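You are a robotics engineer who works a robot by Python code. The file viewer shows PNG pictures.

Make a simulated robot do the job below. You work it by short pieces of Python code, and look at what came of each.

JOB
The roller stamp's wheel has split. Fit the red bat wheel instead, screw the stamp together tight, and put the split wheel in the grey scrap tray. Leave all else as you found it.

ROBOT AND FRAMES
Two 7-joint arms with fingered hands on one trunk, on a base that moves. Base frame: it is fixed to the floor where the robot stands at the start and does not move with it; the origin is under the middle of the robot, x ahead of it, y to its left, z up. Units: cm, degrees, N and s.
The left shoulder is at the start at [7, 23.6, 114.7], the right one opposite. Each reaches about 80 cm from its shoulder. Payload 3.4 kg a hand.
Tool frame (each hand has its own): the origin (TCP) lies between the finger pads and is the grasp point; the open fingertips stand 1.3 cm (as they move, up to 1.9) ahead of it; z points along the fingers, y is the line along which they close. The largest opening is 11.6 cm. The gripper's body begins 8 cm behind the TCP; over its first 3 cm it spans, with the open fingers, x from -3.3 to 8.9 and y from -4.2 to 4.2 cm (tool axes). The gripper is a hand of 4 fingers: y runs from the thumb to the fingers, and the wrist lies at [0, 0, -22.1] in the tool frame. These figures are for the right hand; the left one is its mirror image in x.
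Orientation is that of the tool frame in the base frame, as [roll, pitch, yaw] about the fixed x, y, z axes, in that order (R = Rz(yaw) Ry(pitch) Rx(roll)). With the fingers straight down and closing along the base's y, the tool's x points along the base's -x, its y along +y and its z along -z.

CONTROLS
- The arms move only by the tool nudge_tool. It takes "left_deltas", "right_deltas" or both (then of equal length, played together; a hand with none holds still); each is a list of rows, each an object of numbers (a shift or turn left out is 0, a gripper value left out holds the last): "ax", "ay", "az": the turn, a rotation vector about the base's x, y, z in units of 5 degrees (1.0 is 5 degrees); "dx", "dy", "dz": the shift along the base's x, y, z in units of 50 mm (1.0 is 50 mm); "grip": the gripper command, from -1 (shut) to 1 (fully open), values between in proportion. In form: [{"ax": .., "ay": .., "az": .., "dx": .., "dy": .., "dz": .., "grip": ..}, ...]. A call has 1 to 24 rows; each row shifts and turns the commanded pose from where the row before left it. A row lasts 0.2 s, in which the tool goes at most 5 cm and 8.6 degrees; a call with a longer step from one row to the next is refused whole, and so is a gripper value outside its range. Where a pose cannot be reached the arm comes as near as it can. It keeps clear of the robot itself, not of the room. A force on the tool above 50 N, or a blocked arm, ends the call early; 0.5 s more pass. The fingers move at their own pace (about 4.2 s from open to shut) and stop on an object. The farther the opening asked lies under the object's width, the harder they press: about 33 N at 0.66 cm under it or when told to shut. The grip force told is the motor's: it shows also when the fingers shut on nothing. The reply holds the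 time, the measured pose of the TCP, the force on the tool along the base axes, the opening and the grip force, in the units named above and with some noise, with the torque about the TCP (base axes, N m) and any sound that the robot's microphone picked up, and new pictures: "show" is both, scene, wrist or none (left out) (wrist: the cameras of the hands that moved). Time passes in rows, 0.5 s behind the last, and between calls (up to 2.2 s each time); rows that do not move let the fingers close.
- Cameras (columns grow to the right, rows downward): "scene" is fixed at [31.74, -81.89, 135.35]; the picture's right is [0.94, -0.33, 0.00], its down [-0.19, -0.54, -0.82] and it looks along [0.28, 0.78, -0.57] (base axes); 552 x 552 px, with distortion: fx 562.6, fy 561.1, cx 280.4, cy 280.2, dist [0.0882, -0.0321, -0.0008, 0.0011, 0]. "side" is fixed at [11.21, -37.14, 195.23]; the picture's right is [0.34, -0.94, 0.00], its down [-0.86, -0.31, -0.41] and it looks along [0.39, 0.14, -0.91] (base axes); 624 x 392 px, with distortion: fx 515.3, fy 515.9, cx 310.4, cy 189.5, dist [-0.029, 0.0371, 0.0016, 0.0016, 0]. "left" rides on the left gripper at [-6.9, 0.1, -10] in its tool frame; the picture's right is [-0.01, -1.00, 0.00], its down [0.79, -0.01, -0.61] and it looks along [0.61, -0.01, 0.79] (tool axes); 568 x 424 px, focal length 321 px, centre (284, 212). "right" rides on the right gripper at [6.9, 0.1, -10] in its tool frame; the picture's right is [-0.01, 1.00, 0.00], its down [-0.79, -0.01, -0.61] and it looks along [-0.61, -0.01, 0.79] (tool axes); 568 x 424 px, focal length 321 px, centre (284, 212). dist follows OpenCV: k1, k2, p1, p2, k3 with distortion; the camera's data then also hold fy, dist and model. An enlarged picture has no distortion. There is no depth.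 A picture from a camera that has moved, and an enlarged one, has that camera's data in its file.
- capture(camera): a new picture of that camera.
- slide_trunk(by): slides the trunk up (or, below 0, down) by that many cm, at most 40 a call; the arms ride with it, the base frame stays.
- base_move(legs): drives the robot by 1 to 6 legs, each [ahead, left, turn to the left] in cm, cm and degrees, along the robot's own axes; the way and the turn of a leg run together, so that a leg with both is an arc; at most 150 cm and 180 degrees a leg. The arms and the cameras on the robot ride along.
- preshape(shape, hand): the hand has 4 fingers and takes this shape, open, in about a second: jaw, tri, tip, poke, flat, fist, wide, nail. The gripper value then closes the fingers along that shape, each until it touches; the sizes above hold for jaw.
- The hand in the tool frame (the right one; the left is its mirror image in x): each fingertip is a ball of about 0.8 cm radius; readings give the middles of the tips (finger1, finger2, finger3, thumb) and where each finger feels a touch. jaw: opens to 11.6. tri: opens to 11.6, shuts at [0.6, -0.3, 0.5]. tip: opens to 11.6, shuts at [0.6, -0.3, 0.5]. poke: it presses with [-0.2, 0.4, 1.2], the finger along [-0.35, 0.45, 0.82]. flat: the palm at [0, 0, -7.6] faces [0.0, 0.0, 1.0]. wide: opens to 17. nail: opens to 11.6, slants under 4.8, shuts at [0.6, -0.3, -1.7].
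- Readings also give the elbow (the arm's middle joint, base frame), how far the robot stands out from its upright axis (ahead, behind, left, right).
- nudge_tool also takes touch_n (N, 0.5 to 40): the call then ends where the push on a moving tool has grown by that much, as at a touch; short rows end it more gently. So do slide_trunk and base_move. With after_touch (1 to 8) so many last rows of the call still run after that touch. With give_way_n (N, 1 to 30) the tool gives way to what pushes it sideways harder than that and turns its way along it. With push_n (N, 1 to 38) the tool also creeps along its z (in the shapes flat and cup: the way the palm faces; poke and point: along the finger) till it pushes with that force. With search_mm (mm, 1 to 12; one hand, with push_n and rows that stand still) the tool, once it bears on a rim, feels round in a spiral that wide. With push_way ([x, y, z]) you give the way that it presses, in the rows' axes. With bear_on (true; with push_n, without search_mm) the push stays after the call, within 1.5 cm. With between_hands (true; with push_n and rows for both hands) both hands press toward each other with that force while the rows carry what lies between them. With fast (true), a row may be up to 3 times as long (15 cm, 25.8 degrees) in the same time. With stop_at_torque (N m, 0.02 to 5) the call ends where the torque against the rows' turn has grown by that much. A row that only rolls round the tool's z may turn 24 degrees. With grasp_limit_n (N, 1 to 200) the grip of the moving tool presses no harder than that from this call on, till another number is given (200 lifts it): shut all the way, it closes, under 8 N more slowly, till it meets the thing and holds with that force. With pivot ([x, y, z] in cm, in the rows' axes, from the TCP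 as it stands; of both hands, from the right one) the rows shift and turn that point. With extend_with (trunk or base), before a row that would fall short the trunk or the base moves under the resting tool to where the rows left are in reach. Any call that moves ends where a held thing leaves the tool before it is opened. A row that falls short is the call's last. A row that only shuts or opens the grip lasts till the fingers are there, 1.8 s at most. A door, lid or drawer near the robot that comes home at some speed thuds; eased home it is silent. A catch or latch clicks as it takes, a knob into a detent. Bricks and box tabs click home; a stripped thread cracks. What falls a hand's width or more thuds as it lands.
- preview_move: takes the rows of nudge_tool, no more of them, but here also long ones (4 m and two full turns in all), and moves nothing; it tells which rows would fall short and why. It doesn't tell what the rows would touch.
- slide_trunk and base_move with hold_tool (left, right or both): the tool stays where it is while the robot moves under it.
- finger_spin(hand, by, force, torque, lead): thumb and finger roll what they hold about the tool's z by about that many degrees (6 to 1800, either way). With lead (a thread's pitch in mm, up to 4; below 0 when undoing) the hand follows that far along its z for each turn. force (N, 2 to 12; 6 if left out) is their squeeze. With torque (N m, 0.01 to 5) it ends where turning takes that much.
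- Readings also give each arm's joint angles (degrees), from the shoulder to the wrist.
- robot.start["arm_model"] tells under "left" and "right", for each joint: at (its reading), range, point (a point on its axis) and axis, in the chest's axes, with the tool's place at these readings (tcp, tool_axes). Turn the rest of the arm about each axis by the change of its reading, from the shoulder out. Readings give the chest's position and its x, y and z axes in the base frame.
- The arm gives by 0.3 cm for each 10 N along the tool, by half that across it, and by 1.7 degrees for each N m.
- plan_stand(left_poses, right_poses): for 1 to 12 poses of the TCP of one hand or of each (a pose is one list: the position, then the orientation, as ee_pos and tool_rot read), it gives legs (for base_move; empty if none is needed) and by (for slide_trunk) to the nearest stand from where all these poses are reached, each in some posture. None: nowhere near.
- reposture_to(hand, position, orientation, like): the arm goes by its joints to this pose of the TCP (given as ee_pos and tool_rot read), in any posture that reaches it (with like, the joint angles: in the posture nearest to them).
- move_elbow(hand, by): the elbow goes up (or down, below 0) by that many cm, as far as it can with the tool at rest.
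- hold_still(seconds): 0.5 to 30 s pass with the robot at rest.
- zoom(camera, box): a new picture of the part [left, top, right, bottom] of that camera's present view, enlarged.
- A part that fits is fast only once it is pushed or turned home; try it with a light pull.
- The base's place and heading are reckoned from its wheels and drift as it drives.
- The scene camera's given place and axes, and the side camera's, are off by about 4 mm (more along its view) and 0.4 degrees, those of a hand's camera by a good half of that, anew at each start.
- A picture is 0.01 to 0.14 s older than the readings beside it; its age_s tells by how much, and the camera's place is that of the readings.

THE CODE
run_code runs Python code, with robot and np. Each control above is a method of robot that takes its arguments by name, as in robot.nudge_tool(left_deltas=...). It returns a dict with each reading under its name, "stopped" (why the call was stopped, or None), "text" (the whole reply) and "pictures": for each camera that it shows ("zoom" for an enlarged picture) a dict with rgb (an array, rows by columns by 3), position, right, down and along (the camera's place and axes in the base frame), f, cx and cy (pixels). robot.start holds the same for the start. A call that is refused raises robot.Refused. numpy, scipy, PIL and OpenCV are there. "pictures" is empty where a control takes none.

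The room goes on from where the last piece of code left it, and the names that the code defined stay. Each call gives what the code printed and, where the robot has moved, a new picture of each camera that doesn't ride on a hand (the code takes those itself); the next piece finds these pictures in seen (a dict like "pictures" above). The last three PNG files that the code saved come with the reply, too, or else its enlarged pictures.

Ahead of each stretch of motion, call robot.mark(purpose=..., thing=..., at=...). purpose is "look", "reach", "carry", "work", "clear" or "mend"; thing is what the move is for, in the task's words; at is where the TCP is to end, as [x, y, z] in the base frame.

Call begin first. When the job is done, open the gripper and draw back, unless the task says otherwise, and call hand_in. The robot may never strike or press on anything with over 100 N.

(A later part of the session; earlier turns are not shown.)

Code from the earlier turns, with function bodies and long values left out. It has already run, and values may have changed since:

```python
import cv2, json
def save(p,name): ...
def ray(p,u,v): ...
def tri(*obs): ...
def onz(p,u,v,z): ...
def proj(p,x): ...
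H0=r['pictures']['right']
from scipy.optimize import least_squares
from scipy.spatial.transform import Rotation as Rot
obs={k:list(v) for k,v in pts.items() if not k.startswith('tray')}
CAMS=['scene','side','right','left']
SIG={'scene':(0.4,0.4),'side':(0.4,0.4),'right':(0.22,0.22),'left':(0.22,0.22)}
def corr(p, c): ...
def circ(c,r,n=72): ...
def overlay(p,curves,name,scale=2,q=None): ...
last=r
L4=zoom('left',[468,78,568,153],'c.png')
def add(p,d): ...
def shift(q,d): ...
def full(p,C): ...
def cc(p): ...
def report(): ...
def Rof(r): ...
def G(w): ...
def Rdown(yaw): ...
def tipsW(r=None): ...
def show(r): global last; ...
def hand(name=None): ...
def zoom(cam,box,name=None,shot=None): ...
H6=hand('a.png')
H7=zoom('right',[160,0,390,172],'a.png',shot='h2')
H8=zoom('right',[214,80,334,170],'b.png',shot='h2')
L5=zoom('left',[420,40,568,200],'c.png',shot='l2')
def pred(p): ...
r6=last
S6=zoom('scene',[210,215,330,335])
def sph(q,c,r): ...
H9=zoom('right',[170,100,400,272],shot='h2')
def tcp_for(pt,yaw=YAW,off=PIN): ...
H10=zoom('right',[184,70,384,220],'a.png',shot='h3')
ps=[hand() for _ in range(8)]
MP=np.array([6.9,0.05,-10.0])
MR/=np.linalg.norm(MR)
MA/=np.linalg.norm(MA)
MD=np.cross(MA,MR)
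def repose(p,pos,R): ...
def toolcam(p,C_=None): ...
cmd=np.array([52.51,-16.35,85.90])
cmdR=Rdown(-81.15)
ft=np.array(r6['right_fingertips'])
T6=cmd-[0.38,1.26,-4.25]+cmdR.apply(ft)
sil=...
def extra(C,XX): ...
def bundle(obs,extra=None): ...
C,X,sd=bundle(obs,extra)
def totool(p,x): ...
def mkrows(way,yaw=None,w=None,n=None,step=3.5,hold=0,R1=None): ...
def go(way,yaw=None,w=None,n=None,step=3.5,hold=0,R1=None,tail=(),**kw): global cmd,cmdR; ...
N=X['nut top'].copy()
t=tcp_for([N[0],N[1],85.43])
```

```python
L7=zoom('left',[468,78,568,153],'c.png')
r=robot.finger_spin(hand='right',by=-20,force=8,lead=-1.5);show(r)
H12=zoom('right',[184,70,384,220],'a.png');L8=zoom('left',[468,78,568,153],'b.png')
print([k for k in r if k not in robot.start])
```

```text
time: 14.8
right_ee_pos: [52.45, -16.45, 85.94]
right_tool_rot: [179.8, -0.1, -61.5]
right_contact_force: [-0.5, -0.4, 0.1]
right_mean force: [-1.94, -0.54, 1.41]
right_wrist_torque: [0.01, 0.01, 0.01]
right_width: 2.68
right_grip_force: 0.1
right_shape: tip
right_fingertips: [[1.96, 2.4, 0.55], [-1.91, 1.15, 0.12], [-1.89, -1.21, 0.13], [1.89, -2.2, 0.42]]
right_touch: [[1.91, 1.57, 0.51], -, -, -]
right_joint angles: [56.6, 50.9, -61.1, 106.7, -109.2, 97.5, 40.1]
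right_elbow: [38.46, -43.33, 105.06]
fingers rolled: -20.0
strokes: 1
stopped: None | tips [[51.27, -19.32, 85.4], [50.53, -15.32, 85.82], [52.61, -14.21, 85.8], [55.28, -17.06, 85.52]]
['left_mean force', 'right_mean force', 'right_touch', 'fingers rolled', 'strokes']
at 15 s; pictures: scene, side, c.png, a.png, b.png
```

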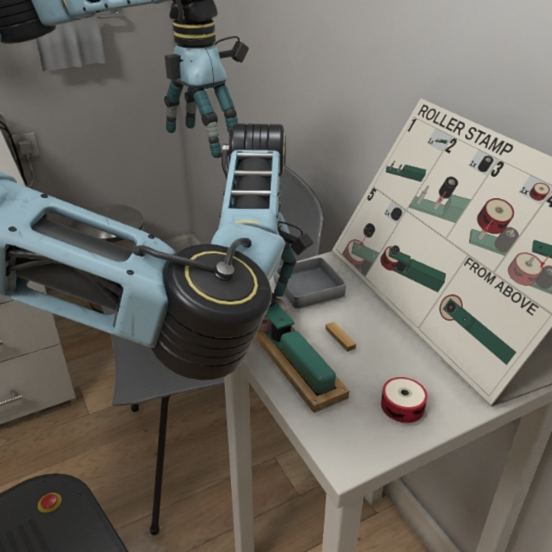

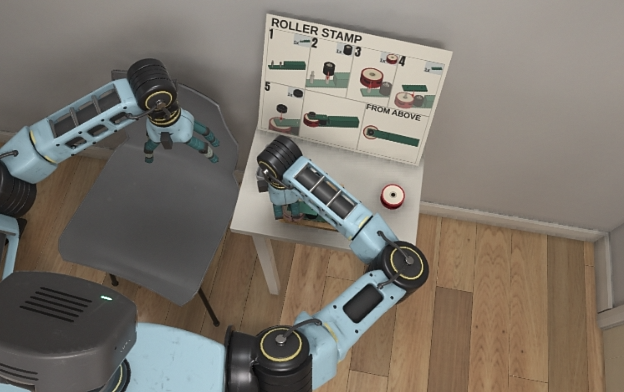

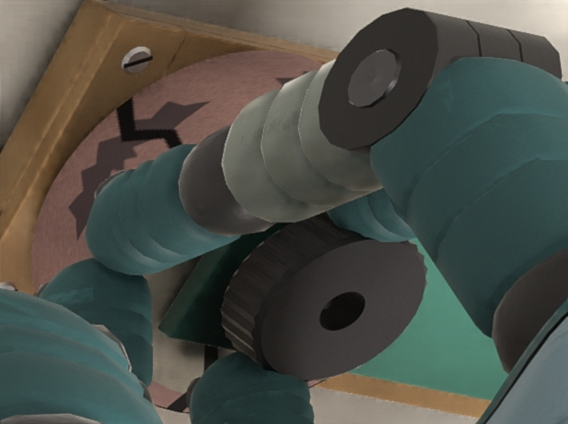

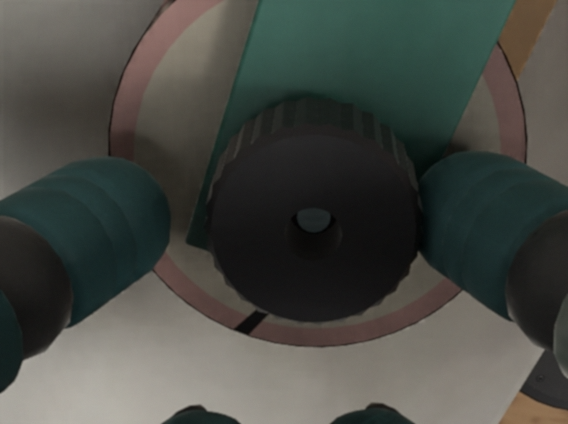

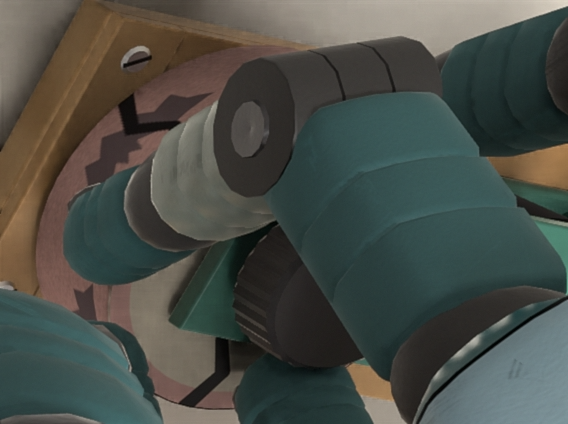

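```python
def bright(p,name,g=0.55,scale=2,curves=(),q=None):
    im=(255*(np.asarray(p['rgb'])/255.)**g).astype(np.uint8);pp=dict(p);pp['rgb']=im
    overlay(pp,curves,name,scale,q=q or cc(p))
def here(p):
    repose(p,cmd,cmdR);p.pop('shot',None);return p
from scipy.ndimage import map_coordinates, gaussian_filter
def fit(p,model,x0,ws=(12,6,3,2),q=None,prior=None):
    # model(x)-> list of 3D polylines ; snaps them to picture edges
    q=q or cc(p);im=np.stack([gaussian_filter((np.asarray(p['rgb'])[...,c]/255.)**0.6,1.0) for c in range(3)])
    x=np.array(x0,float);Hh,Ww=im.shape[1:]
    for w in ws:
        U=[proj(q,c) for c in model(x)];Nn=[]
        for u in U:
            t=np.gradient(u,axis=0);t/=np.linalg.norm(t,axis=1)[:,None];Nn.append(t[:,::-1]*[1,-1])
        U=np.vstack(U);Nn=np.vstack(Nn);s=np.arange(-w-1,w+1.01,0.25)
        Q=U[:,None]+s[None,:,None]*Nn[:,None]
        V=np.stack([map_coordinates(im[c],[Q[...,1]-0.5,Q[...,0]-0.5],order=1,mode='nearest') for c in range(3)])
        g=np.linalg.norm(np.gradient(V,axis=2),axis=0)*np.exp(-(s/w)**2/2)
        k=g.argmax(1);E=Q[np.arange(len(k)),k];ok=(g.max(1)>0.001)&(U>3).all(1)&(U<[Ww-3,Hh-3]).all(1)
        def f(x):
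            r=(((np.vstack([proj(q,c) for c in model(x)])-E)*Nn).sum(1))[ok]
            return np.concatenate([r,prior(x)]) if prior else r
        sol=least_squares(f,x,loss='cauchy',f_scale=0.7 if w<5 else 2);x=sol.x
    return x,float(np.median(np.abs(sol.fun)))
def arc(c,r,a0,a1,n=40):
    a=np.radians(np.linspace(a0,a1,n));return np.array(c)+r*np.stack([np.cos(a),np.sin(a),0*a],1)
# nut radii from the picture before the pinch
xx,e=fit(H10,lambda x:[circ([x[0],x[1],N[2]],x[2],40),arc([x[0],x[1],N[2]],x[3],10,190,80)],[N[0],N[1],0.32,1.27]);print(xx,e)
RH,RN=xx[2:]
cmdR=Rdown(-61.3);here(H12)
n0=onz(cc(H12),315,232,N[2])
def nutmodel(yaw): return lambda x:[circ(x,RH,40),arc(x,RN,yaw+110,yaw+250,80)]
n1,e=fit(H12,nutmodel(-61),n0);print(n0,n1,e)
bright(H12,'a.png',curves=nutmodel(-61)(n1))
```

```text
[ 52.81 -18.35   0.33   1.2 ] 0.18083877716143226
[ 53.12 -18.39  85.94] [ 53.16 -18.45  86.16] 0.29767393319270247
at 15 s; pictures: a.png
```

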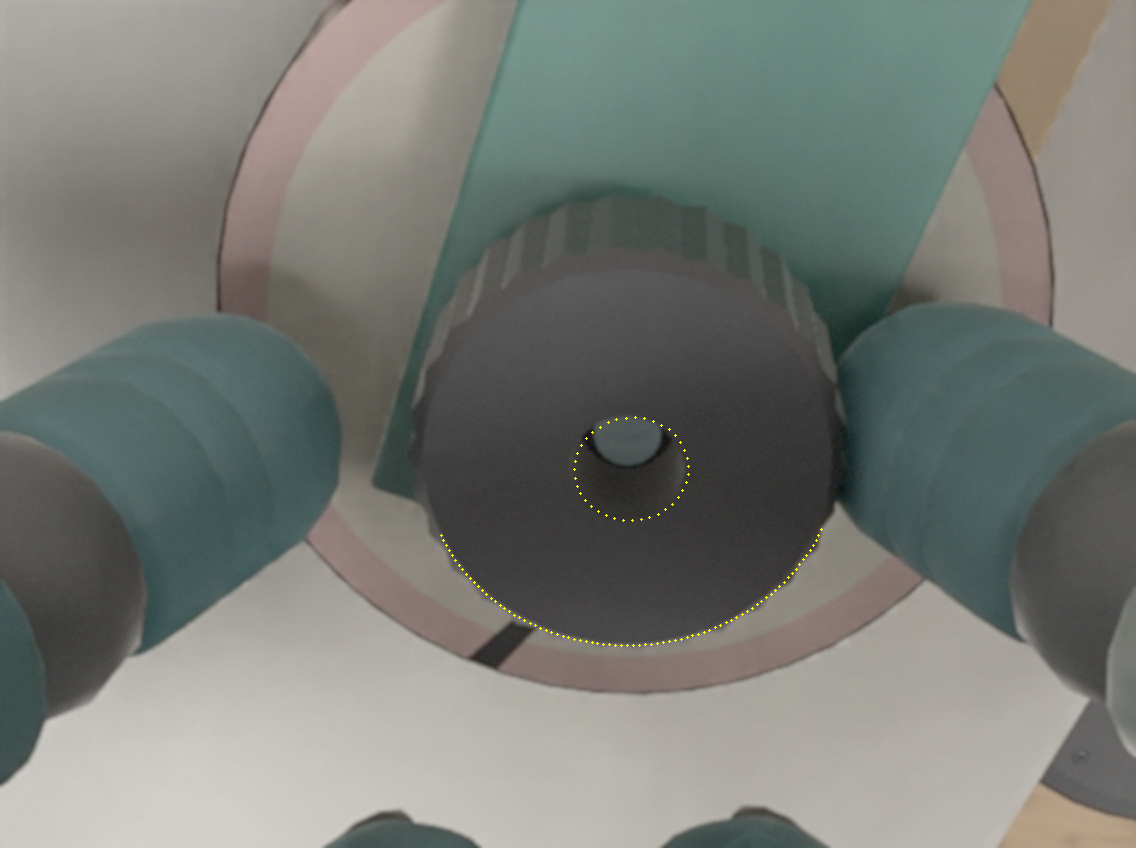

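```python
TILT=4.8
def Rt(yaw,tilt=TILT): return Rdown(yaw)*Rot.from_euler('y',-tilt,degrees=True)
PIN=np.array([1.93,0,0.45])
def pinch(): return cmd+cmdR.apply(PIN)
def gop(pt,yaw,tilt=TILT,**kw):
    R1=Rt(yaw,tilt);return go(np.atleast_2d(pt)-R1.apply(PIN),R1=R1,**kw)
robot.mark(purpose='reach',thing="the stamp's knurled nut",at=(np.array([53.0,-18.39,85.5])-Rt(-61.3).apply(PIN)).round(2).tolist())
gop([53.0,-18.39,85.5],-61.3,w=3.0,n=3)
H13=here(zoom('right',[184,70,384,220]))
def findnut(p,z,yaw,guess):
    m=nutmodel(yaw);x,e=fit(p,lambda x:m([x[0],x[1],z]),guess[:2],ws=(16,8,4,2));return np.array([x[0],x[1],z]),e
n1,e=findnut(H13,85.95,-61,[53.0,-18.39]);print(n1,e,pinch())
bright(H13,'a.png',curves=nutmodel(-61)(n1),scale=1)
zoom('scene',[230,275,322,367],'b.png');zoom('left',[468,78,568,153],'c.png');
```

```text
time: 16.0
right_ee_pos: [51.95, -16.72, 86.1]
right_tool_rot: [-179.8, 4.8, -61.5]
right_contact_force: [0.0, 0.2, -0.9]
right_wrist_torque: [0.03, 0.04, -0.03]
right_width: 3.06
right_grip_force: 0.1
right_shape: tip
right_fingertips: [[1.87, 2.3, 0.49], [-1.88, 2.08, 0.41], [-1.85, -2.05, 0.39], [1.85, -2.3, 0.39]]
right_joint angles: [54.7, 53.9, -58.6, 107.6, -105.0, 94.3, 38.0]
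right_elbow: [37.76, -45.13, 105.38]
right joints allow a turn about the tool's z of: [140.0, -210.0]
stopped: None | tips [[50.8, -19.42, 85.45], [49.21, -16.03, 85.84], [52.86, -14.09, 85.87], [54.84, -17.21, 85.56]]
cmd [ 52.09 -16.74  86.11]
[ 52.93 -18.43  85.95] 0.2540659343933071 [ 53.   -18.39  85.5 ]
at 16 s; pictures: scene, side, a.png, b.png, c.png
```

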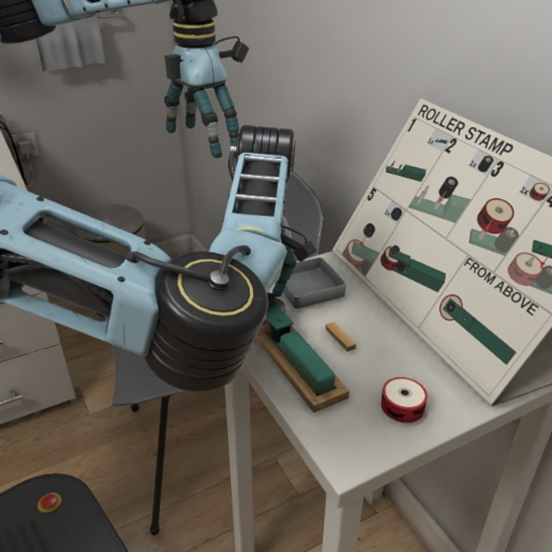

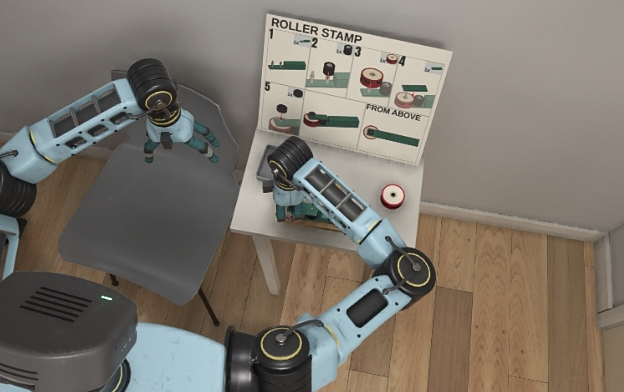

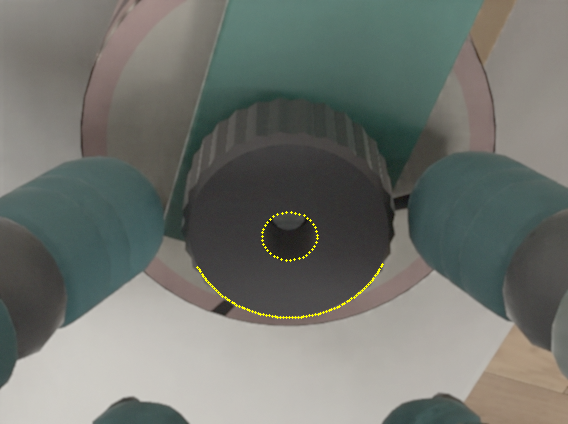

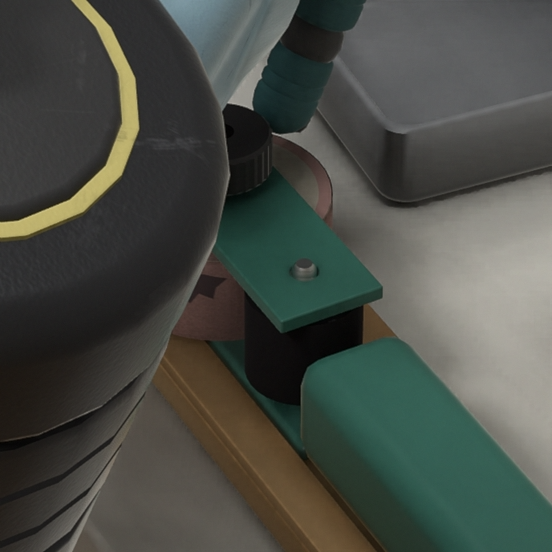

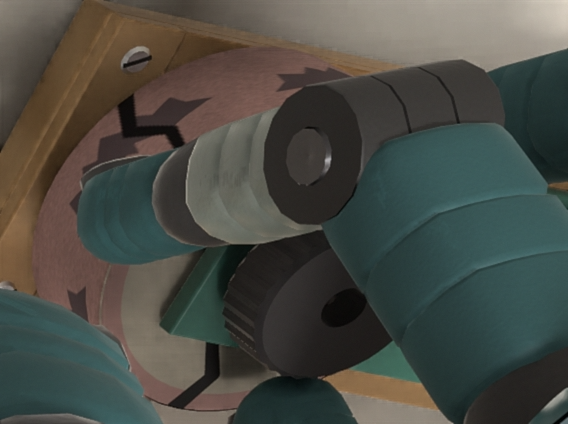

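```python
def yawnow(r=None):
    R=cmdR if r is None else Rof(r['right_tool_rot'])
    y=R.apply([0,1,0]);return float(np.degrees(np.arctan2(y[0],-y[1])))
def turn(deg,dz=0.,n=None,w=None,dxy=(0,0),hold=0,**kw):
    global cmd,cmdR
    n=n or int(np.ceil(abs(deg)/8.5));pv=cmdR.apply(PIN);p=cmd+pv
    rows=[dict(az=deg/n/5,dz=dz/n/5,dx=dxy[0]/n/5,dy=dxy[1]/n/5) for _ in range(n)]+[dict(dx=0.) for _ in range(hold)]
    if w is not None: rows[0]['grip']=G(w)
    if abs(deg)/n>8.55: kw['fast']=True
    r=robot.nudge_tool(right_deltas=rows,pivot=pv.tolist(),**kw);show(r)
    fr=1.
    if r['stopped']:
        j0=turn.j7;est=-(r['right_joint angles'][6]-j0)
        d=yawnow(r)-yawnow();d+=360*np.round((est-d)/360);fr=d/deg
    cmdR=Rot.from_euler('z',deg*fr,degrees=True)*cmdR;cmd=p+np.array([dxy[0],dxy[1],dz])*fr-cmdR.apply(PIN)
    print('turned',deg*fr,'cmd',cmd,'yaw',round(yawnow(),1),'pinch',pinch());return r,deg*fr
_t=turn
def turn_(*a,**k):
    _t.j7=last['right_joint angles'][6];return _t(*a,**k)
AX=np.array([52.89,-18.40])
robot.mark(purpose='work',thing="the stamp's knurled nut",at=(np.array([*AX,85.55])-Rt(138).apply(PIN)).round(2).tolist())
gop([*AX,85.48],-61.3,w=1.6,n=1,tail=[dict(grip=G(1.6))],grasp_limit_n=12)
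total=0
r,d=turn_(198,dz=0.05,stop_at_torque=0.6);total+=d
H14=here(zoom('right',[184,70,384,220]));bright(H14,'a.png',scale=1)
S7=zoom('scene',[230,275,322,367],'b.png');L9=zoom('left',[468,78,568,153],'c.png');
```

```text
time: 17.1
right_ee_pos: [51.93, -16.79, 86.06]
right_tool_rot: [-179.8, 4.8, -61.5]
right_contact_force: [1.0, -0.2, -0.5]
right_wrist_torque: [0.01, 0.0, 0.02]
right_width: 2.07
right_grip_force: 12.3
right_shape: tip
right_fingertips: [[1.87, 1.82, 0.36], [-1.88, 0.6, -0.04], [-1.87, -0.66, -0.06], [1.94, -1.8, 0.44]]
right_touch: [[1.88, 1.32, 0.52], -, -, [1.82, -1.1, 0.44]]
right_joint angles: [54.6, 54.0, -58.7, 107.8, -105.1, 94.2, 38.2]
right_elbow: [37.85, -45.09, 105.23]
right joints allow a turn about the tool's z of: [140.0, -210.0]
stopped: None | tips [[51.21, -19.27, 85.54], [50.51, -15.43, 86.26], [51.62, -14.84, 86.28], [54.42, -17.6, 85.47]]
cmd [ 51.98 -16.75  86.09]
time: 22.5
right_ee_pos: [54.2, -19.7, 86.07]
right_tool_rot: [180.0, 4.7, 136.7]
right_contact_force: [0.0, 0.0, 0.2]
right_wrist_torque: [0.01, 0.03, -0.02]
right_width: 1.85
right_grip_force: 12.8
right_shape: tip
right_fingertips: [[1.93, 1.72, 0.5], [-1.91, 0.62, 0.08], [-1.92, -0.55, 0.14], [1.94, -1.71, 0.46]]
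right_touch: [[1.91, 1.36, 0.44], -, -, [1.89, -1.13, 0.46]]
right_joint angles: [65.3, 56.7, -71.6, 107.6, -108.0, 93.2, -159.0]
right_elbow: [38.65, -45.57, 107.99]
right joints allow a turn about the tool's z of: [340.0, -10.0]
stopped: None | tips [[54.01, -17.16, 85.41], [56.02, -20.56, 86.15], [55.22, -21.42, 86.09], [51.65, -19.64, 85.45]]
turned 198.0 cmd [ 54.26 -19.69  86.14] yaw 136.7 pinch [ 52.89 -18.4   85.53]
at 23 s; pictures: scene, side, a.png, b.png, c.png
```

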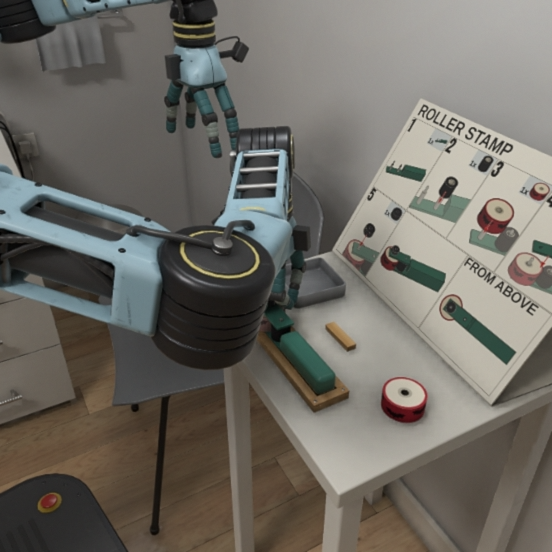

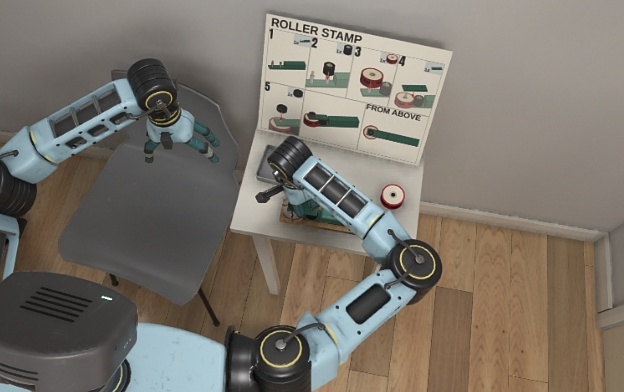

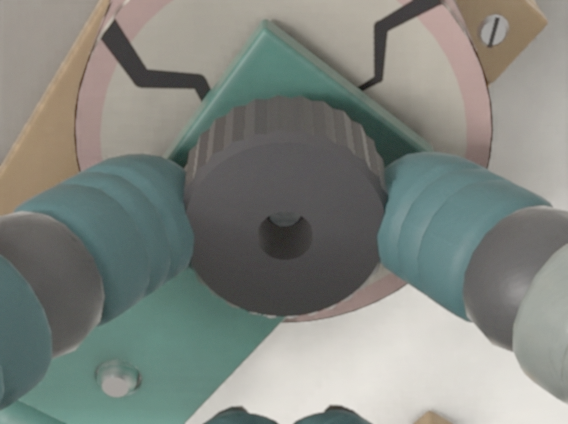

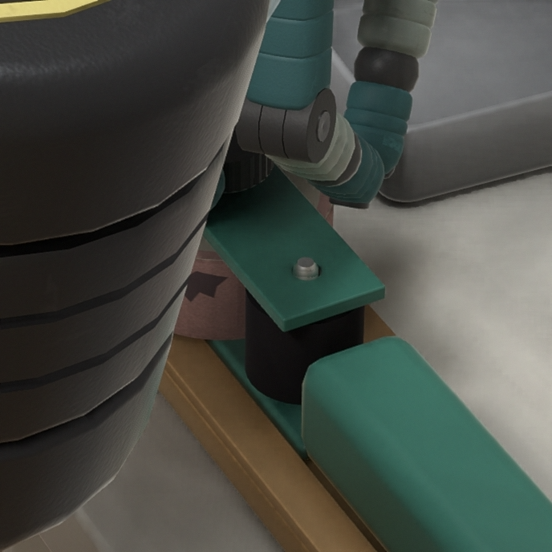

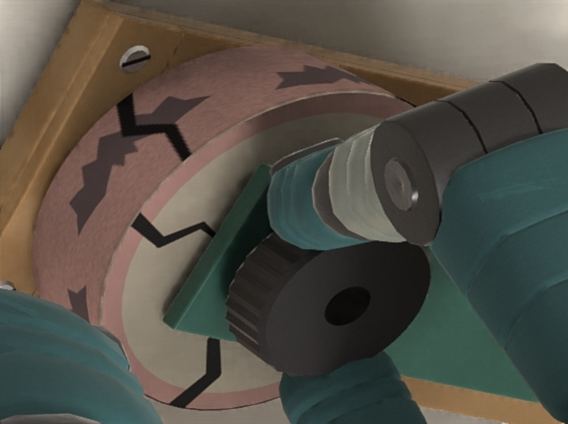

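```python
def rewind(deg,dz=0.,dxy=(0,0),wo=3.5,wc=1.6,lim=10,n=None):
    global cmd,cmdR
    n=n or int(np.ceil(abs(deg)/18));pv=cmdR.apply(PIN);p=cmd+pv
    rows=[dict(grip=G(wo))]+[dict(az=deg/n/5,dz=dz/n/5,dx=dxy[0]/n/5,dy=dxy[1]/n/5) for _ in range(n)]+[dict(dx=0.),dict(dx=0.)]
    if wc is not None: rows+=[dict(grip=G(wc))]
    r=robot.nudge_tool(right_deltas=rows,pivot=pv.tolist(),fast=True,grasp_limit_n=lim);show(r)
    assert not r['stopped']
    cmdR=Rot.from_euler('z',deg,degrees=True)*cmdR;cmd=p+[dxy[0],dxy[1],dz]-cmdR.apply(PIN);return r
def studdepth(p,zt,yaw,g,d0):
    n,e=findnut(p,zt,yaw,g)
    m=lambda x:[arc([n[0],n[1],zt-x[0]],0.21,yaw+140,yaw+220,20)]
    x,e2=fit(p,m,[d0],ws=(8,4,2));print('nut',n,'stud depth',np.round(x,3).tolist(),round(e,2),round(e2,2));return n,x[0],nutmodel(yaw)(n)+m(x)
studdepth(H10,85.94,-81,N,0.5);studdepth(H13,85.95,-61,AX,0.5);studdepth(H14,86.02,137,AX,0.6)
rewind(-318,dz=0.03)
Ha=here(zoom('right',[184,70,384,220]));n,d0,cv=studdepth(Ha,86.02,yawnow(),AX,0.6);bright(Ha,'b.png',scale=1,curves=cv)
r,d=turn_(318,dz=0.11,n=24,stop_at_torque=0.6);total+=d
H15=here(zoom('right',[184,70,384,220]));n,d1,cv=studdepth(H15,86.13,yawnow(),AX,0.7);bright(H15,'a.png',scale=1,curves=cv)
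L10=zoom('left',[468,78,568,153],'c.png');
```

```text
nut [ 52.81 -18.35  85.94] stud depth [0.491] 0.24 0.0
nut [ 52.93 -18.43  85.95] stud depth [0.489] 0.26 0.13
nut [ 52.88 -18.35  86.02] stud depth [0.545] 0.28 0.03
time: 28.7
right_ee_pos: [54.59, -18.64, 85.92]
right_tool_rot: [-179.8, 4.4, 178.4]
right_contact_force: [0.2, -0.7, 1.3]
right_mean force: [-0.16, -0.46, 2.06]
right_wrist_torque: [-0.01, 0.06, 0.03]
right_width: 1.85
right_grip_force: 9.7
right_shape: tip
right_fingertips: [[1.96, 2.01, 0.44], [-1.92, 0.55, 0.04], [-1.85, -0.73, 0.02], [1.83, -1.64, 0.47]]
right_touch: [[1.92, 1.48, 0.39], -, -, [1.78, -1.25, 0.62]]
right_joint angles: [47.8, 50.8, -50.0, 107.2, -117.2, 99.9, 154.9]
right_elbow: [37.22, -44.16, 103.0]
right joints allow a turn about the tool's z of: [30.0, -330.0]
stopped: None | tips [[52.73, -16.58, 85.32], [56.52, -18.14, 86.03], [56.41, -19.42, 86.04], [52.76, -20.23, 85.32]]
nut [ 52.95 -18.23  86.02] stud depth [0.559] 0.03 0.13
time: 34.1
right_ee_pos: [54.15, -19.75, 86.0]
right_tool_rot: [-179.8, 4.7, 136.6]
right_contact_force: [-1.4, -0.9, 1.5]
right_wrist_torque: [0.02, 0.02, 0.0]
right_width: 1.83
right_grip_force: 10.2
right_shape: tip
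right_fingertips: [[1.99, 1.9, 0.44], [-1.92, 0.55, 0.04], [-1.85, -0.73, 0.02], [1.86, -1.72, 0.42]]
right_touch: [[1.9, 1.41, 0.34], -, -, [1.83, -1.15, 0.38]]
right_joint angles: [65.1, 56.7, -71.5, 107.6, -108.1, 93.3, -159.0]
right_elbow: [38.38, -45.3, 108.33]
right joints allow a turn about the tool's z of: [340.0, -10.0]
stopped: None | tips [[54.04, -17.03, 85.39], [55.92, -20.67, 86.12], [54.99, -21.55, 86.13], [51.64, -19.75, 85.43]]
turned 318.0 cmd [ 54.26 -19.69  86.28] yaw 136.7 pinch [ 52.89 -18.4   85.67]
nut [ 53.02 -18.38  86.13] stud depth [0.664] 0.25 0.05
at 34 s; pictures: scene, side, b.png, a.png, c.png
```

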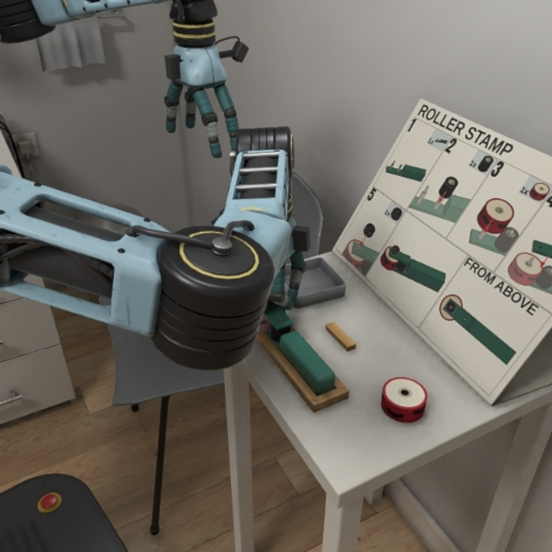

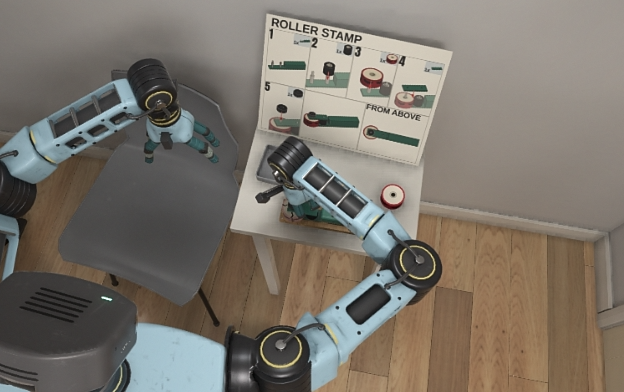

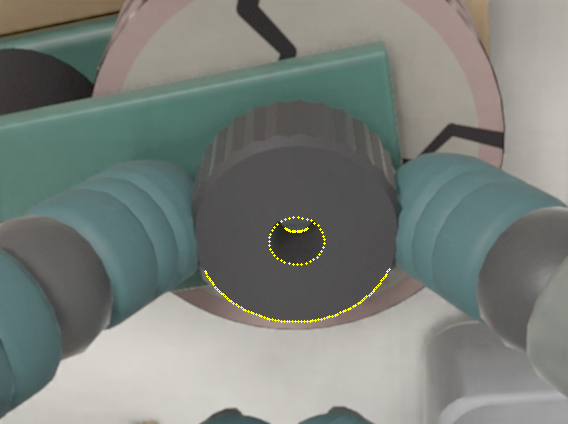

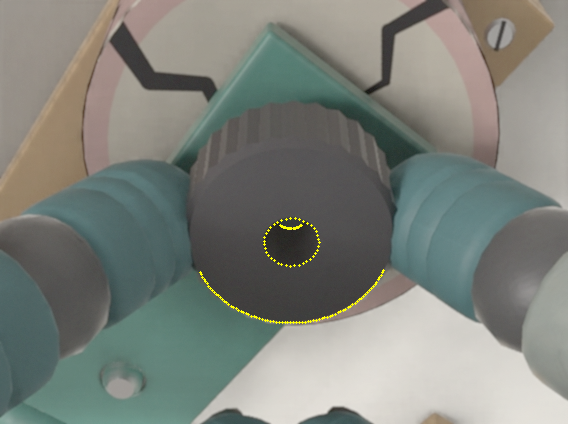

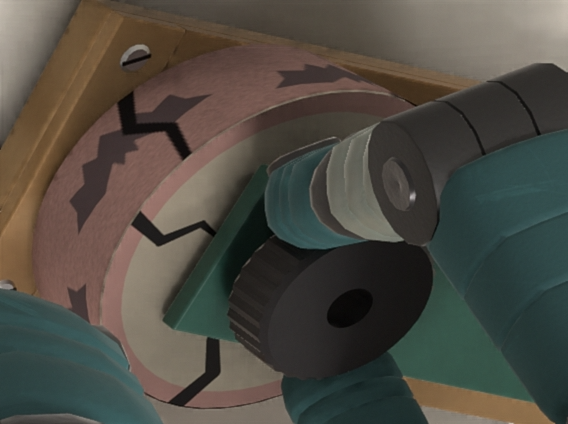

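```python
def sync(wc=0.2):
    global cmd,cmdR
    p=hand();B=np.stack([p['right'],p['down'],p['along']],1)@np.stack([MR,MD,MA],1).T
    Rc=Rot.from_matrix(B);Rm=Rot.concatenate([Rc,Rof(last['right_tool_rot'])]).mean()
    pc=p['position']-Rc.apply(MP);pe=np.array(last['right_ee_pos'])
    print('sync cmd',cmd,'cam',pc,'ee',pe,'rot err',np.degrees((Rm*cmdR.inv()).as_rotvec()))
    cmd=wc*cmd+(1-wc)*(pc+pe)/2;cmdR=Rm;return p
def leftp(p):
    p['shot']='l1';p.update({k:L4[k] for k in ('position','right','down','along')});return p
def nutleft(p,guess):
    leftp(p);x,e=fit(p,lambda x:[circ([x[0],x[1],86.0],0.33,40)],guess,ws=(12,6,3,2));return x
for p in (L4,L9,L10):
    x=nutleft(p,[52.88,-18.35]);print(x,proj(cc(p),[*x,86.0]))
print(proj(cc(L4),[52.88,-18.35,87])-proj(cc(L4),[52.88,-18.35,86]))
sync();print(pinch())
here(H15);print(findnut(H15,86.09,137,AX))
```

```text
[ 52.81 -18.3 ] [336.96 310.85]
[ 52.93 -18.4 ] [347.42 306.2 ]
[ 52.91 -18.47] [349.76 308.48]
[38.24 26.3 ]
sync cmd [ 54.26 -19.69  86.28] cam [ 54.14 -19.66  86.17] ee [ 54.15 -19.75  86.  ] rot err [-0.02  0.19 -0.16]
[ 52.8  -18.41  85.52]
(array([ 52.87, -18.32,  86.09]), 0.25082279966743176)
at 34 s; pictures: none, as the robot has not moved
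```

```python
def leftmeas(name=None):
    p=leftp(zoom('left',[468,78,568,153],name));return p
def track(ref,p,box,m=25):
    g=lambda q:cv2.Laplacian(cv2.GaussianBlur(np.log(np.asarray(q['rgb']).astype(np.float32).mean(2)+10),(0,0),2),cv2.CV_32F)
    x0,y0,x1,y1=box;a=g(ref)[y0:y1,x0:x1];b=g(p)[y0-m:y1+m,x0-m:x1+m]
    R=cv2.matchTemplate(b,a,cv2.TM_CCOEFF_NORMED);R=cv2.resize(R,None,fx=8,fy=8,interpolation=cv2.INTER_CUBIC);_,mx,_,l=cv2.minMaxLoc(R)
    return (np.array(l)+0.5)/8-0.5-m,round(mx,2)
def rise(p,guess):
    dp,s=track(L10,p,[135,215,215,345]);u=proj(cc(p),[*nutleft(p,onz(cc(p),349.8+dp[0]+38.2*(guess-0.145),308.5+dp[1]+26.3*(guess-0.145),86.0)[:2]),86.0])
    d=u-[349.76,308.48]-dp;h=0.145+d@[38.24,26.3]/(38.24**2+26.3**2)
    print('stamp shift px',dp,s,'nut px',u,'rise',round(h,3),'expected',round(total/3600,3));return h
def stroke_out(zp,dz=0.2):
    global total
    p=pinch();rewind(-318,dz=zp-p[2],dxy=AX-p[:2])
    r,d=turn_(318,dz=dz,n=24,stop_at_torque=0.6);total+=d
    sync();print('pinch',pinch())
    H=here(zoom('right',[184,70,384,220]));bright(H,'a.png',scale=1)
    L=leftmeas('c.png');h=rise(L,total/3600);print(findnut(H,85.94+h,137,AX));return H,L,h
AX=np.array([52.87,-18.35])
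H16,L11,h=stroke_out(85.6)
```

```text
time: 40.2
right_ee_pos: [54.82, -18.45, 85.94]
right_tool_rot: [179.8, 4.6, 178.8]
right_contact_force: [0.5, 0.0, 0.2]
right_mean force: [0.01, -0.06, 0.33]
right_wrist_torque: [-0.01, -0.01, -0.05]
right_width: 2.03
right_grip_force: 8.7
right_shape: tip
right_fingertips: [[1.99, 1.9, 0.44], [-1.89, 0.7, 0.02], [-1.86, -0.62, -0.03], [1.78, -1.77, 0.42]]
right_touch: [[1.98, 1.25, 0.4], -, -, [1.89, -1.28, 0.62]]
right_joint angles: [47.8, 51.2, -50.0, 107.5, -117.0, 99.2, 154.7]
right_elbow: [37.27, -44.39, 103.17]
right joints allow a turn about the tool's z of: [30.0, -330.0]
stopped: None | tips [[52.91, -16.51, 85.35], [56.72, -17.79, 86.07], [56.66, -19.11, 86.12], [53.04, -20.18, 85.37]]
time: 45.5
right_ee_pos: [54.18, -19.79, 86.12]
right_tool_rot: [-179.6, 4.8, 136.6]
right_contact_force: [0.8, 0.5, 0.5]
right_wrist_torque: [0.02, -0.03, -0.04]
right_width: 1.95
right_grip_force: 4.4
right_shape: tip
right_fingertips: [[1.96, 1.81, 0.41], [-1.87, 0.86, 0.14], [-1.9, -0.71, 0.1], [1.78, -1.77, 0.42]]
right_touch: [[2.0, 1.25, 0.39], -, -, [1.99, -1.31, 0.44]]
right_joint angles: [65.3, 56.5, -71.4, 107.3, -107.9, 93.7, -159.2]
right_elbow: [38.72, -45.46, 108.32]
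right joints allow a turn about the tool's z of: [340.0, -10.0]
stopped: None | tips [[54.03, -17.16, 85.53], [56.13, -20.45, 86.13], [55.07, -21.61, 86.18], [51.7, -19.88, 85.56]]
turned 318.0 cmd [ 54.24 -19.65  86.41] yaw 136.5 pinch [ 52.87 -18.35  85.8 ]
sync cmd [ 54.24 -19.65  86.41] cam [ 54.28 -19.65  86.14] ee [ 54.18 -19.79  86.12] rot err [-0.24  0.11  0.06]
pinch [ 52.86 -18.41  85.58]
stamp shift px [-4.56  6.31] 1.0 nut px [347.6  317.59] rise 0.222 expected 0.232
(array([ 52.74, -18.29,  86.16]), 0.226490339386862)
at 46 s; pictures: scene, side, a.png, c.png
```

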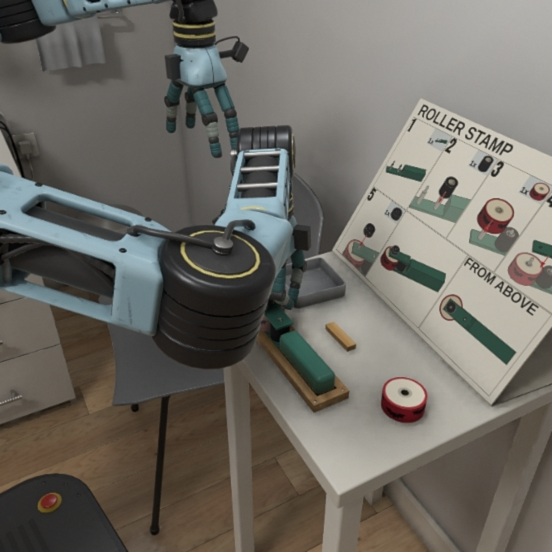

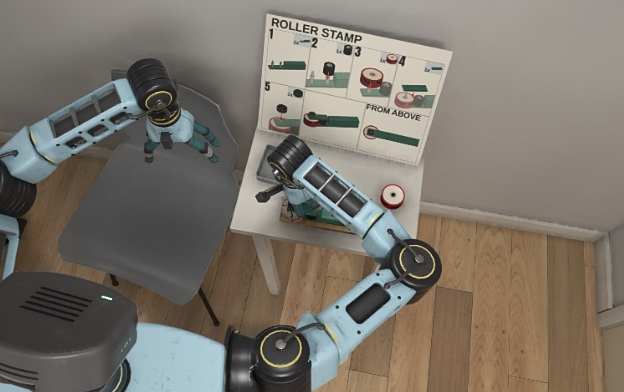

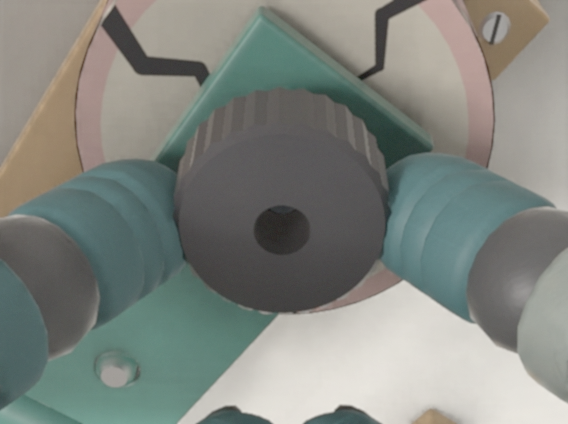

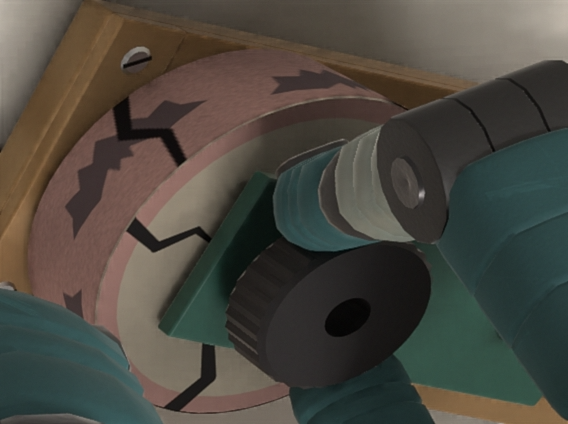

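```python
def stroke_out(zp,dz=0.22):
    global total
    p=pinch();rewind(-318,dz=zp-p[2],dxy=AX-p[:2])
    r,d=turn_(318,dz=dz,n=24,w=1.5,stop_at_torque=0.6,grasp_limit_n=10);total+=d
    sync();print('pinch',pinch())
    H=here(zoom('right',[184,70,384,220]));bright(H,'a.png',scale=1)
    L=leftmeas('c.png');h=rise(L,total/3600);print(findnut(H,85.94+h,137,AX));return H,L,h
AX=np.array([52.85,-18.35])
H17,L12,h=stroke_out(85.88)
```

```text
time: 52.0
right_ee_pos: [54.71, -18.43, 86.71]
right_tool_rot: [180.0, 4.8, 178.4]
right_contact_force: [0.4, -0.2, 0.5]
right_mean force: [0.12, -0.26, 0.16]
right_wrist_torque: [0.01, 0.0, 0.04]
right_width: 1.84
right_grip_force: 9.8
right_shape: tip
right_fingertips: [[1.95, 1.85, 0.4], [-1.9, 0.74, 0.05], [-1.9, -0.66, 0.06], [1.84, -1.62, 0.35]]
right_touch: [[1.88, 1.39, 0.47], -, -, [1.96, -1.22, 0.36]]
right_joint angles: [48.4, 51.2, -49.9, 108.0, -116.8, 100.1, 155.3]
right_elbow: [37.45, -44.32, 103.42]
right joints allow a turn about the tool's z of: [20.0, -330.0]
stopped: None | tips [[52.85, -16.53, 86.15], [56.63, -17.74, 86.82], [56.59, -19.14, 86.81], [52.86, -20.0, 86.21]]
time: 57.4
right_ee_pos: [54.23, -19.71, 86.79]
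right_tool_rot: [-180.0, 4.9, 136.3]
right_contact_force: [1.1, -0.3, -2.5]
right_wrist_torque: [0.01, -0.02, -0.04]
right_width: 1.84
right_grip_force: 9.3
right_shape: tip
right_fingertips: [[1.88, 1.9, 0.46], [-1.9, 0.74, 0.05], [-1.9, -0.66, 0.06], [1.84, -1.62, 0.35]]
right_touch: [[1.75, 1.39, 0.56], -, -, [1.91, -1.16, 0.41]]
right_joint angles: [65.5, 56.8, -70.6, 108.1, -107.7, 94.4, -158.7]
right_elbow: [38.56, -45.39, 108.41]
right joints allow a turn about the tool's z of: [340.0, -10.0]
stopped: None | tips [[54.22, -17.07, 86.17], [56.11, -20.49, 86.9], [55.15, -21.5, 86.89], [51.81, -19.64, 86.28]]
turned 318.0 cmd [ 54.22 -19.64  86.71] yaw 136.6 pinch [ 52.85 -18.35  86.1 ]
sync cmd [ 54.22 -19.64  86.71] cam [ 54.22 -19.55  86.93] ee [ 54.23 -19.71  86.79] rot err [ 0.24 -0.41 -0.27]
pinch [ 52.86 -18.33  86.22]
stamp shift px [4.94 5.56] 0.99 nut px [364.39 317.69] rise 0.362 expected 0.32
(array([ 52.89, -18.24,  86.3 ]), 0.29658809551208687)
at 57 s; pictures: scene, side, a.png, c.png
```

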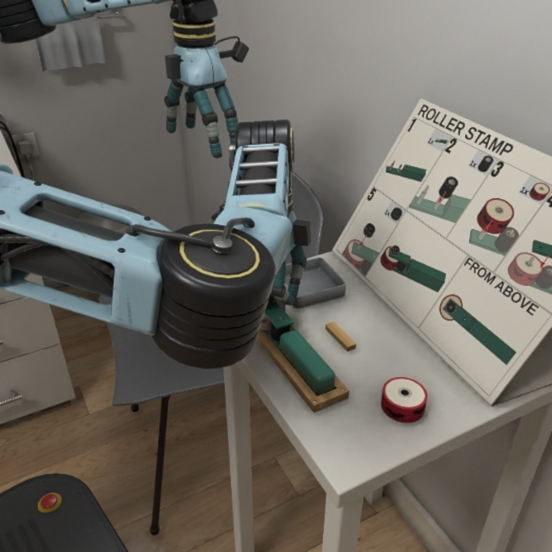

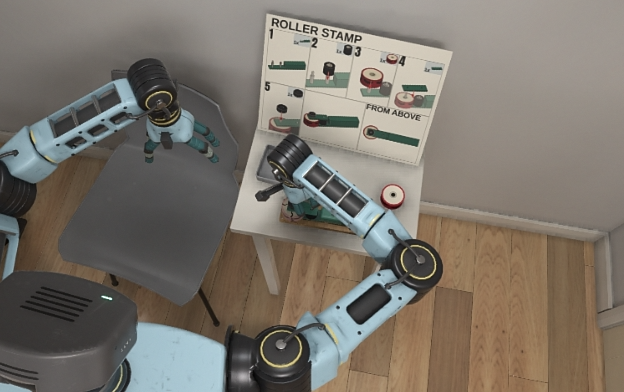

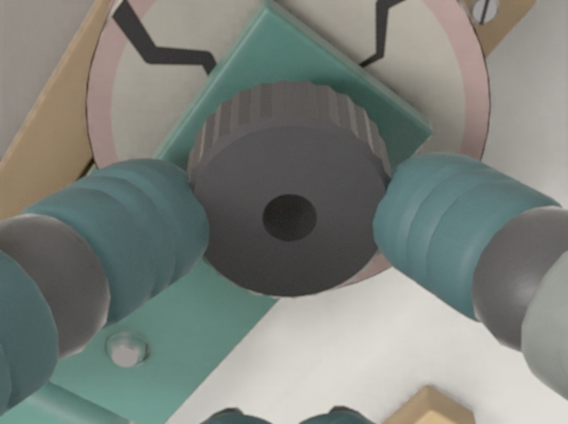

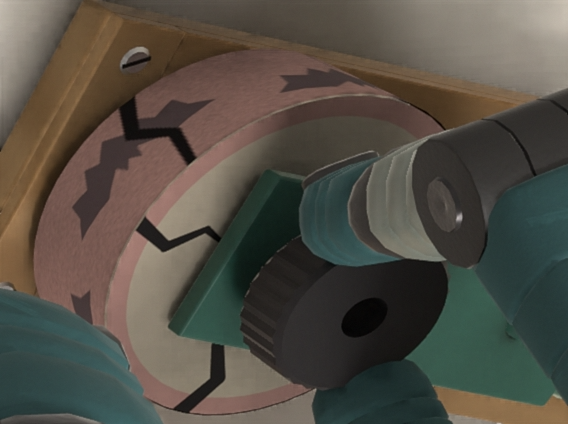

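```python
def rewind(deg,dz=0.,dxy=(0,0),wo=3.5,wc=1.5,lim=10,n=None,pre=0.):
    global cmd,cmdR
    n=n or int(np.ceil(abs(deg)/18));pv=cmdR.apply(PIN);p=cmd+pv
    rows=([dict(dz=pre/5)] if pre else [])+[dict(grip=G(wo))]+[dict(az=deg/n/5,dz=(dz-pre)/n/5,dx=dxy[0]/n/5,dy=dxy[1]/n/5) for _ in range(n)]+[dict(dx=0.),dict(dx=0.)]
    if wc is not None: rows+=[dict(grip=G(wc))]
    r=robot.nudge_tool(right_deltas=rows,pivot=pv.tolist(),fast=True,grasp_limit_n=lim);show(r)
    assert not r['stopped']
    cmdR=Rot.from_euler('z',deg,degrees=True)*cmdR;cmd=p+[dxy[0],dxy[1],dz]-cmdR.apply(PIN);return r
def show(r):
    global last
    last=r
    skip=('left_','chest','stands','robot x','trunk','right_shape','right_elbow','right joints')
    print(' | '.join(l.replace('right_','') for l in r['text'].split('\n') if not l.startswith(skip)))
    T=tipsW(r);print('stopped:',r['stopped'],'| pinch read',(T[0]+T[3])/2,'trunk',r['trunk travel left (down, up)'])
def stroke_out(zp,dz=0.2,pre=0.):
    global total
    p=pinch();rewind(-318,dz=zp-p[2],dxy=AX-p[:2],pre=pre)
    r,d=turn_(318,dz=dz,n=24,w=1.5,stop_at_torque=0.6,grasp_limit_n=10);total+=d
    sync();print('pinch',pinch())
    H=here(zoom('right',[184,70,384,220]));bright(H,'a.png',scale=1)
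    L=leftmeas('c.png');h=rise(L,total/3600);print(findnut(H,85.94+h,137,AX));return H,L,h
H18,L13,h=stroke_out(85.74,pre=-0.25)
```

```text
time: 63.5 | ee_pos: [54.67, -18.43, 86.43] | tool_rot: [179.9, 4.8, 178.7] | contact_force: [0.5, -0.3, -0.1] | mean force: [0.12, -0.06, 0.31] | wrist_torque: [0.01, -0.03, 0.0] | width: 1.96 | grip_force: 9.9 | fingertips: [[1.88, 1.9, 0.46], [-1.9, 0.74, 0.05], [-1.9, -0.62, -0.04], [1.93, -1.68, 0.39]] | touch: [[1.81, 1.4, 0.52], -, -, [2.0, -1.11, 0.44]] | joint angles: [47.7, 51.0, -49.3, 107.9, -117.2, 100.0, 154.9]
stopped: None | pinch read [ 52.81 -18.28  85.85] trunk [-65.3, 28.7]
time: 68.9 | ee_pos: [54.21, -19.71, 86.72] | tool_rot: [-179.9, 4.6, 136.5] | contact_force: [-0.7, -0.6, -0.6] | wrist_torque: [0.02, 0.0, 0.06] | width: 1.87 | grip_force: 9.5 | fingertips: [[1.86, 1.83, 0.34], [-1.92, 0.68, 0.06], [-1.84, -0.62, 0.05], [1.93, -1.68, 0.39]] | touch: [[1.83, 1.33, 0.35], -, -, [1.94, -1.07, 0.43]] | joint angles: [65.3, 56.7, -70.7, 107.7, -107.6, 94.2, -159.0]
stopped: None | pinch read [ 52.91 -18.38  86.2 ] trunk [-65.3, 28.7]
turned 318.0 cmd [ 54.21 -19.65  86.55] yaw 136.3 pinch [ 52.85 -18.35  85.94]
sync cmd [ 54.21 -19.65  86.55] cam [ 54.13 -19.57  86.66] ee [ 54.21 -19.71  86.72] rot err [0.01 0.36 0.15]
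pinch [ 52.81 -18.35  86.06]
stamp shift px [0.06 2.69] 0.99 nut px [367.03 320.54] rise 0.565 expected 0.408
(array([ 52.83, -18.22,  86.5 ]), 0.2697567807726067)
at 69 s; pictures: scene, side, a.png, c.png
```

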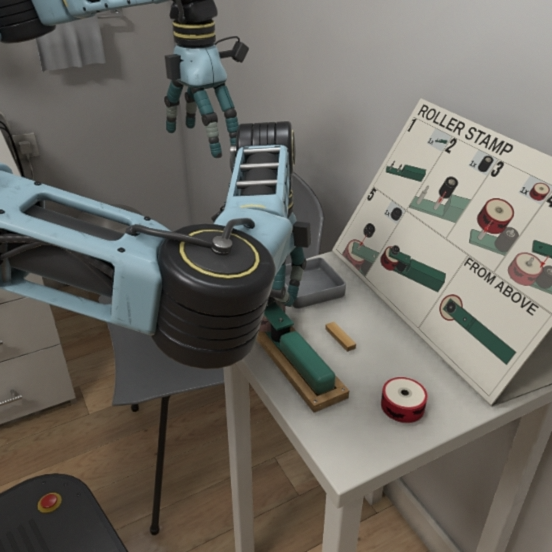

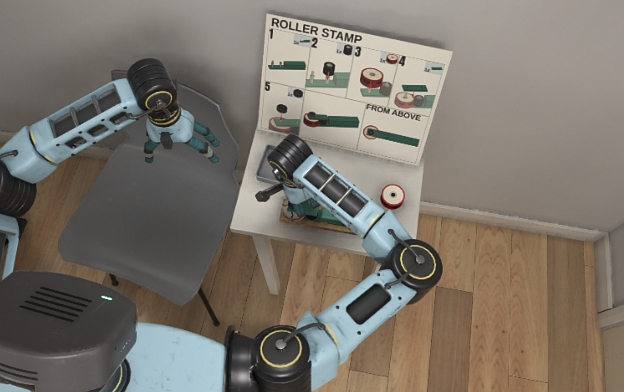

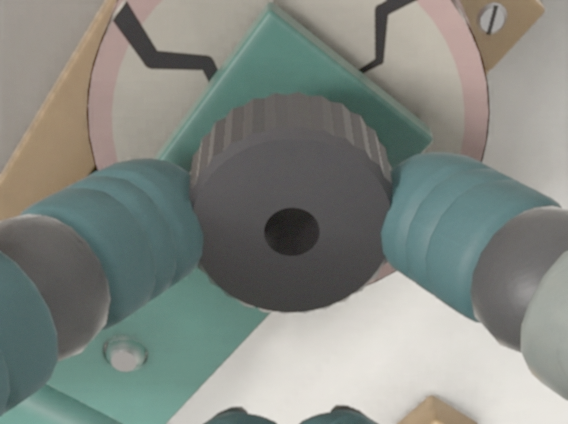

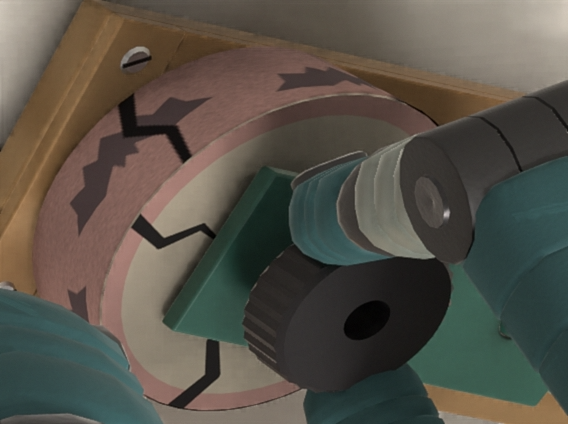

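```python
NP=np.array([68.0,-20.5]);TZ=80.17
robot.mark(purpose='carry',thing="the stamp's knurled nut",at=(np.array([*NP,81.2])-Rt(98.8).apply(PIN)).round(2).tolist())
p=pinch()
go([cmd+[0,0,1.2]],n=4,touch_n=3)
H=hand('a.png');L=leftmeas('c.png');print(track(L10,L,[135,215,215,345]))
R1=Rt(98.8);rows,_,_=mkrows([cmd+[1,0,1],np.array([*NP,86])-R1.apply(PIN),np.array([*NP,81.2])-R1.apply(PIN)],R1=R1,n=12)
print(robot.preview_move(right_deltas=rows)['text'])
```

```text
time: 70.2 | ee_pos: [54.15, -19.7, 87.75] | tool_rot: [-179.8, 4.6, 136.4] | contact_force: [-0.4, -0.4, -0.1] | wrist_torque: [0.0, 0.01, -0.02] | width: 1.87 | grip_force: 9.7 | fingertips: [[1.86, 1.83, 0.34], [-1.92, 0.68, 0.06], [-1.84, -0.62, 0.05], [1.93, -1.68, 0.39]] | touch: [[1.78, 1.29, 0.42], -, -, [1.97, -1.01, 0.33]] | joint angles: [66.4, 56.9, -69.9, 108.2, -106.5, 95.7, -158.8]
stopped: None | pinch read [ 52.85 -18.36  87.23] trunk [-65.3, 28.7]
cmd [ 54.18 -19.64  87.86]
(array([0.31, 2.44]), 1.0)
every row is in reach
right fingertips at the last pose, as now bent (base frame): [[69.9, -20.3, 81.3], [69.3, -24.2, 81.9], [68.0, -24.4, 81.9], [66.3, -20.9, 81.3]]
at 70 s; pictures: scene, side, a.png, c.png
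```

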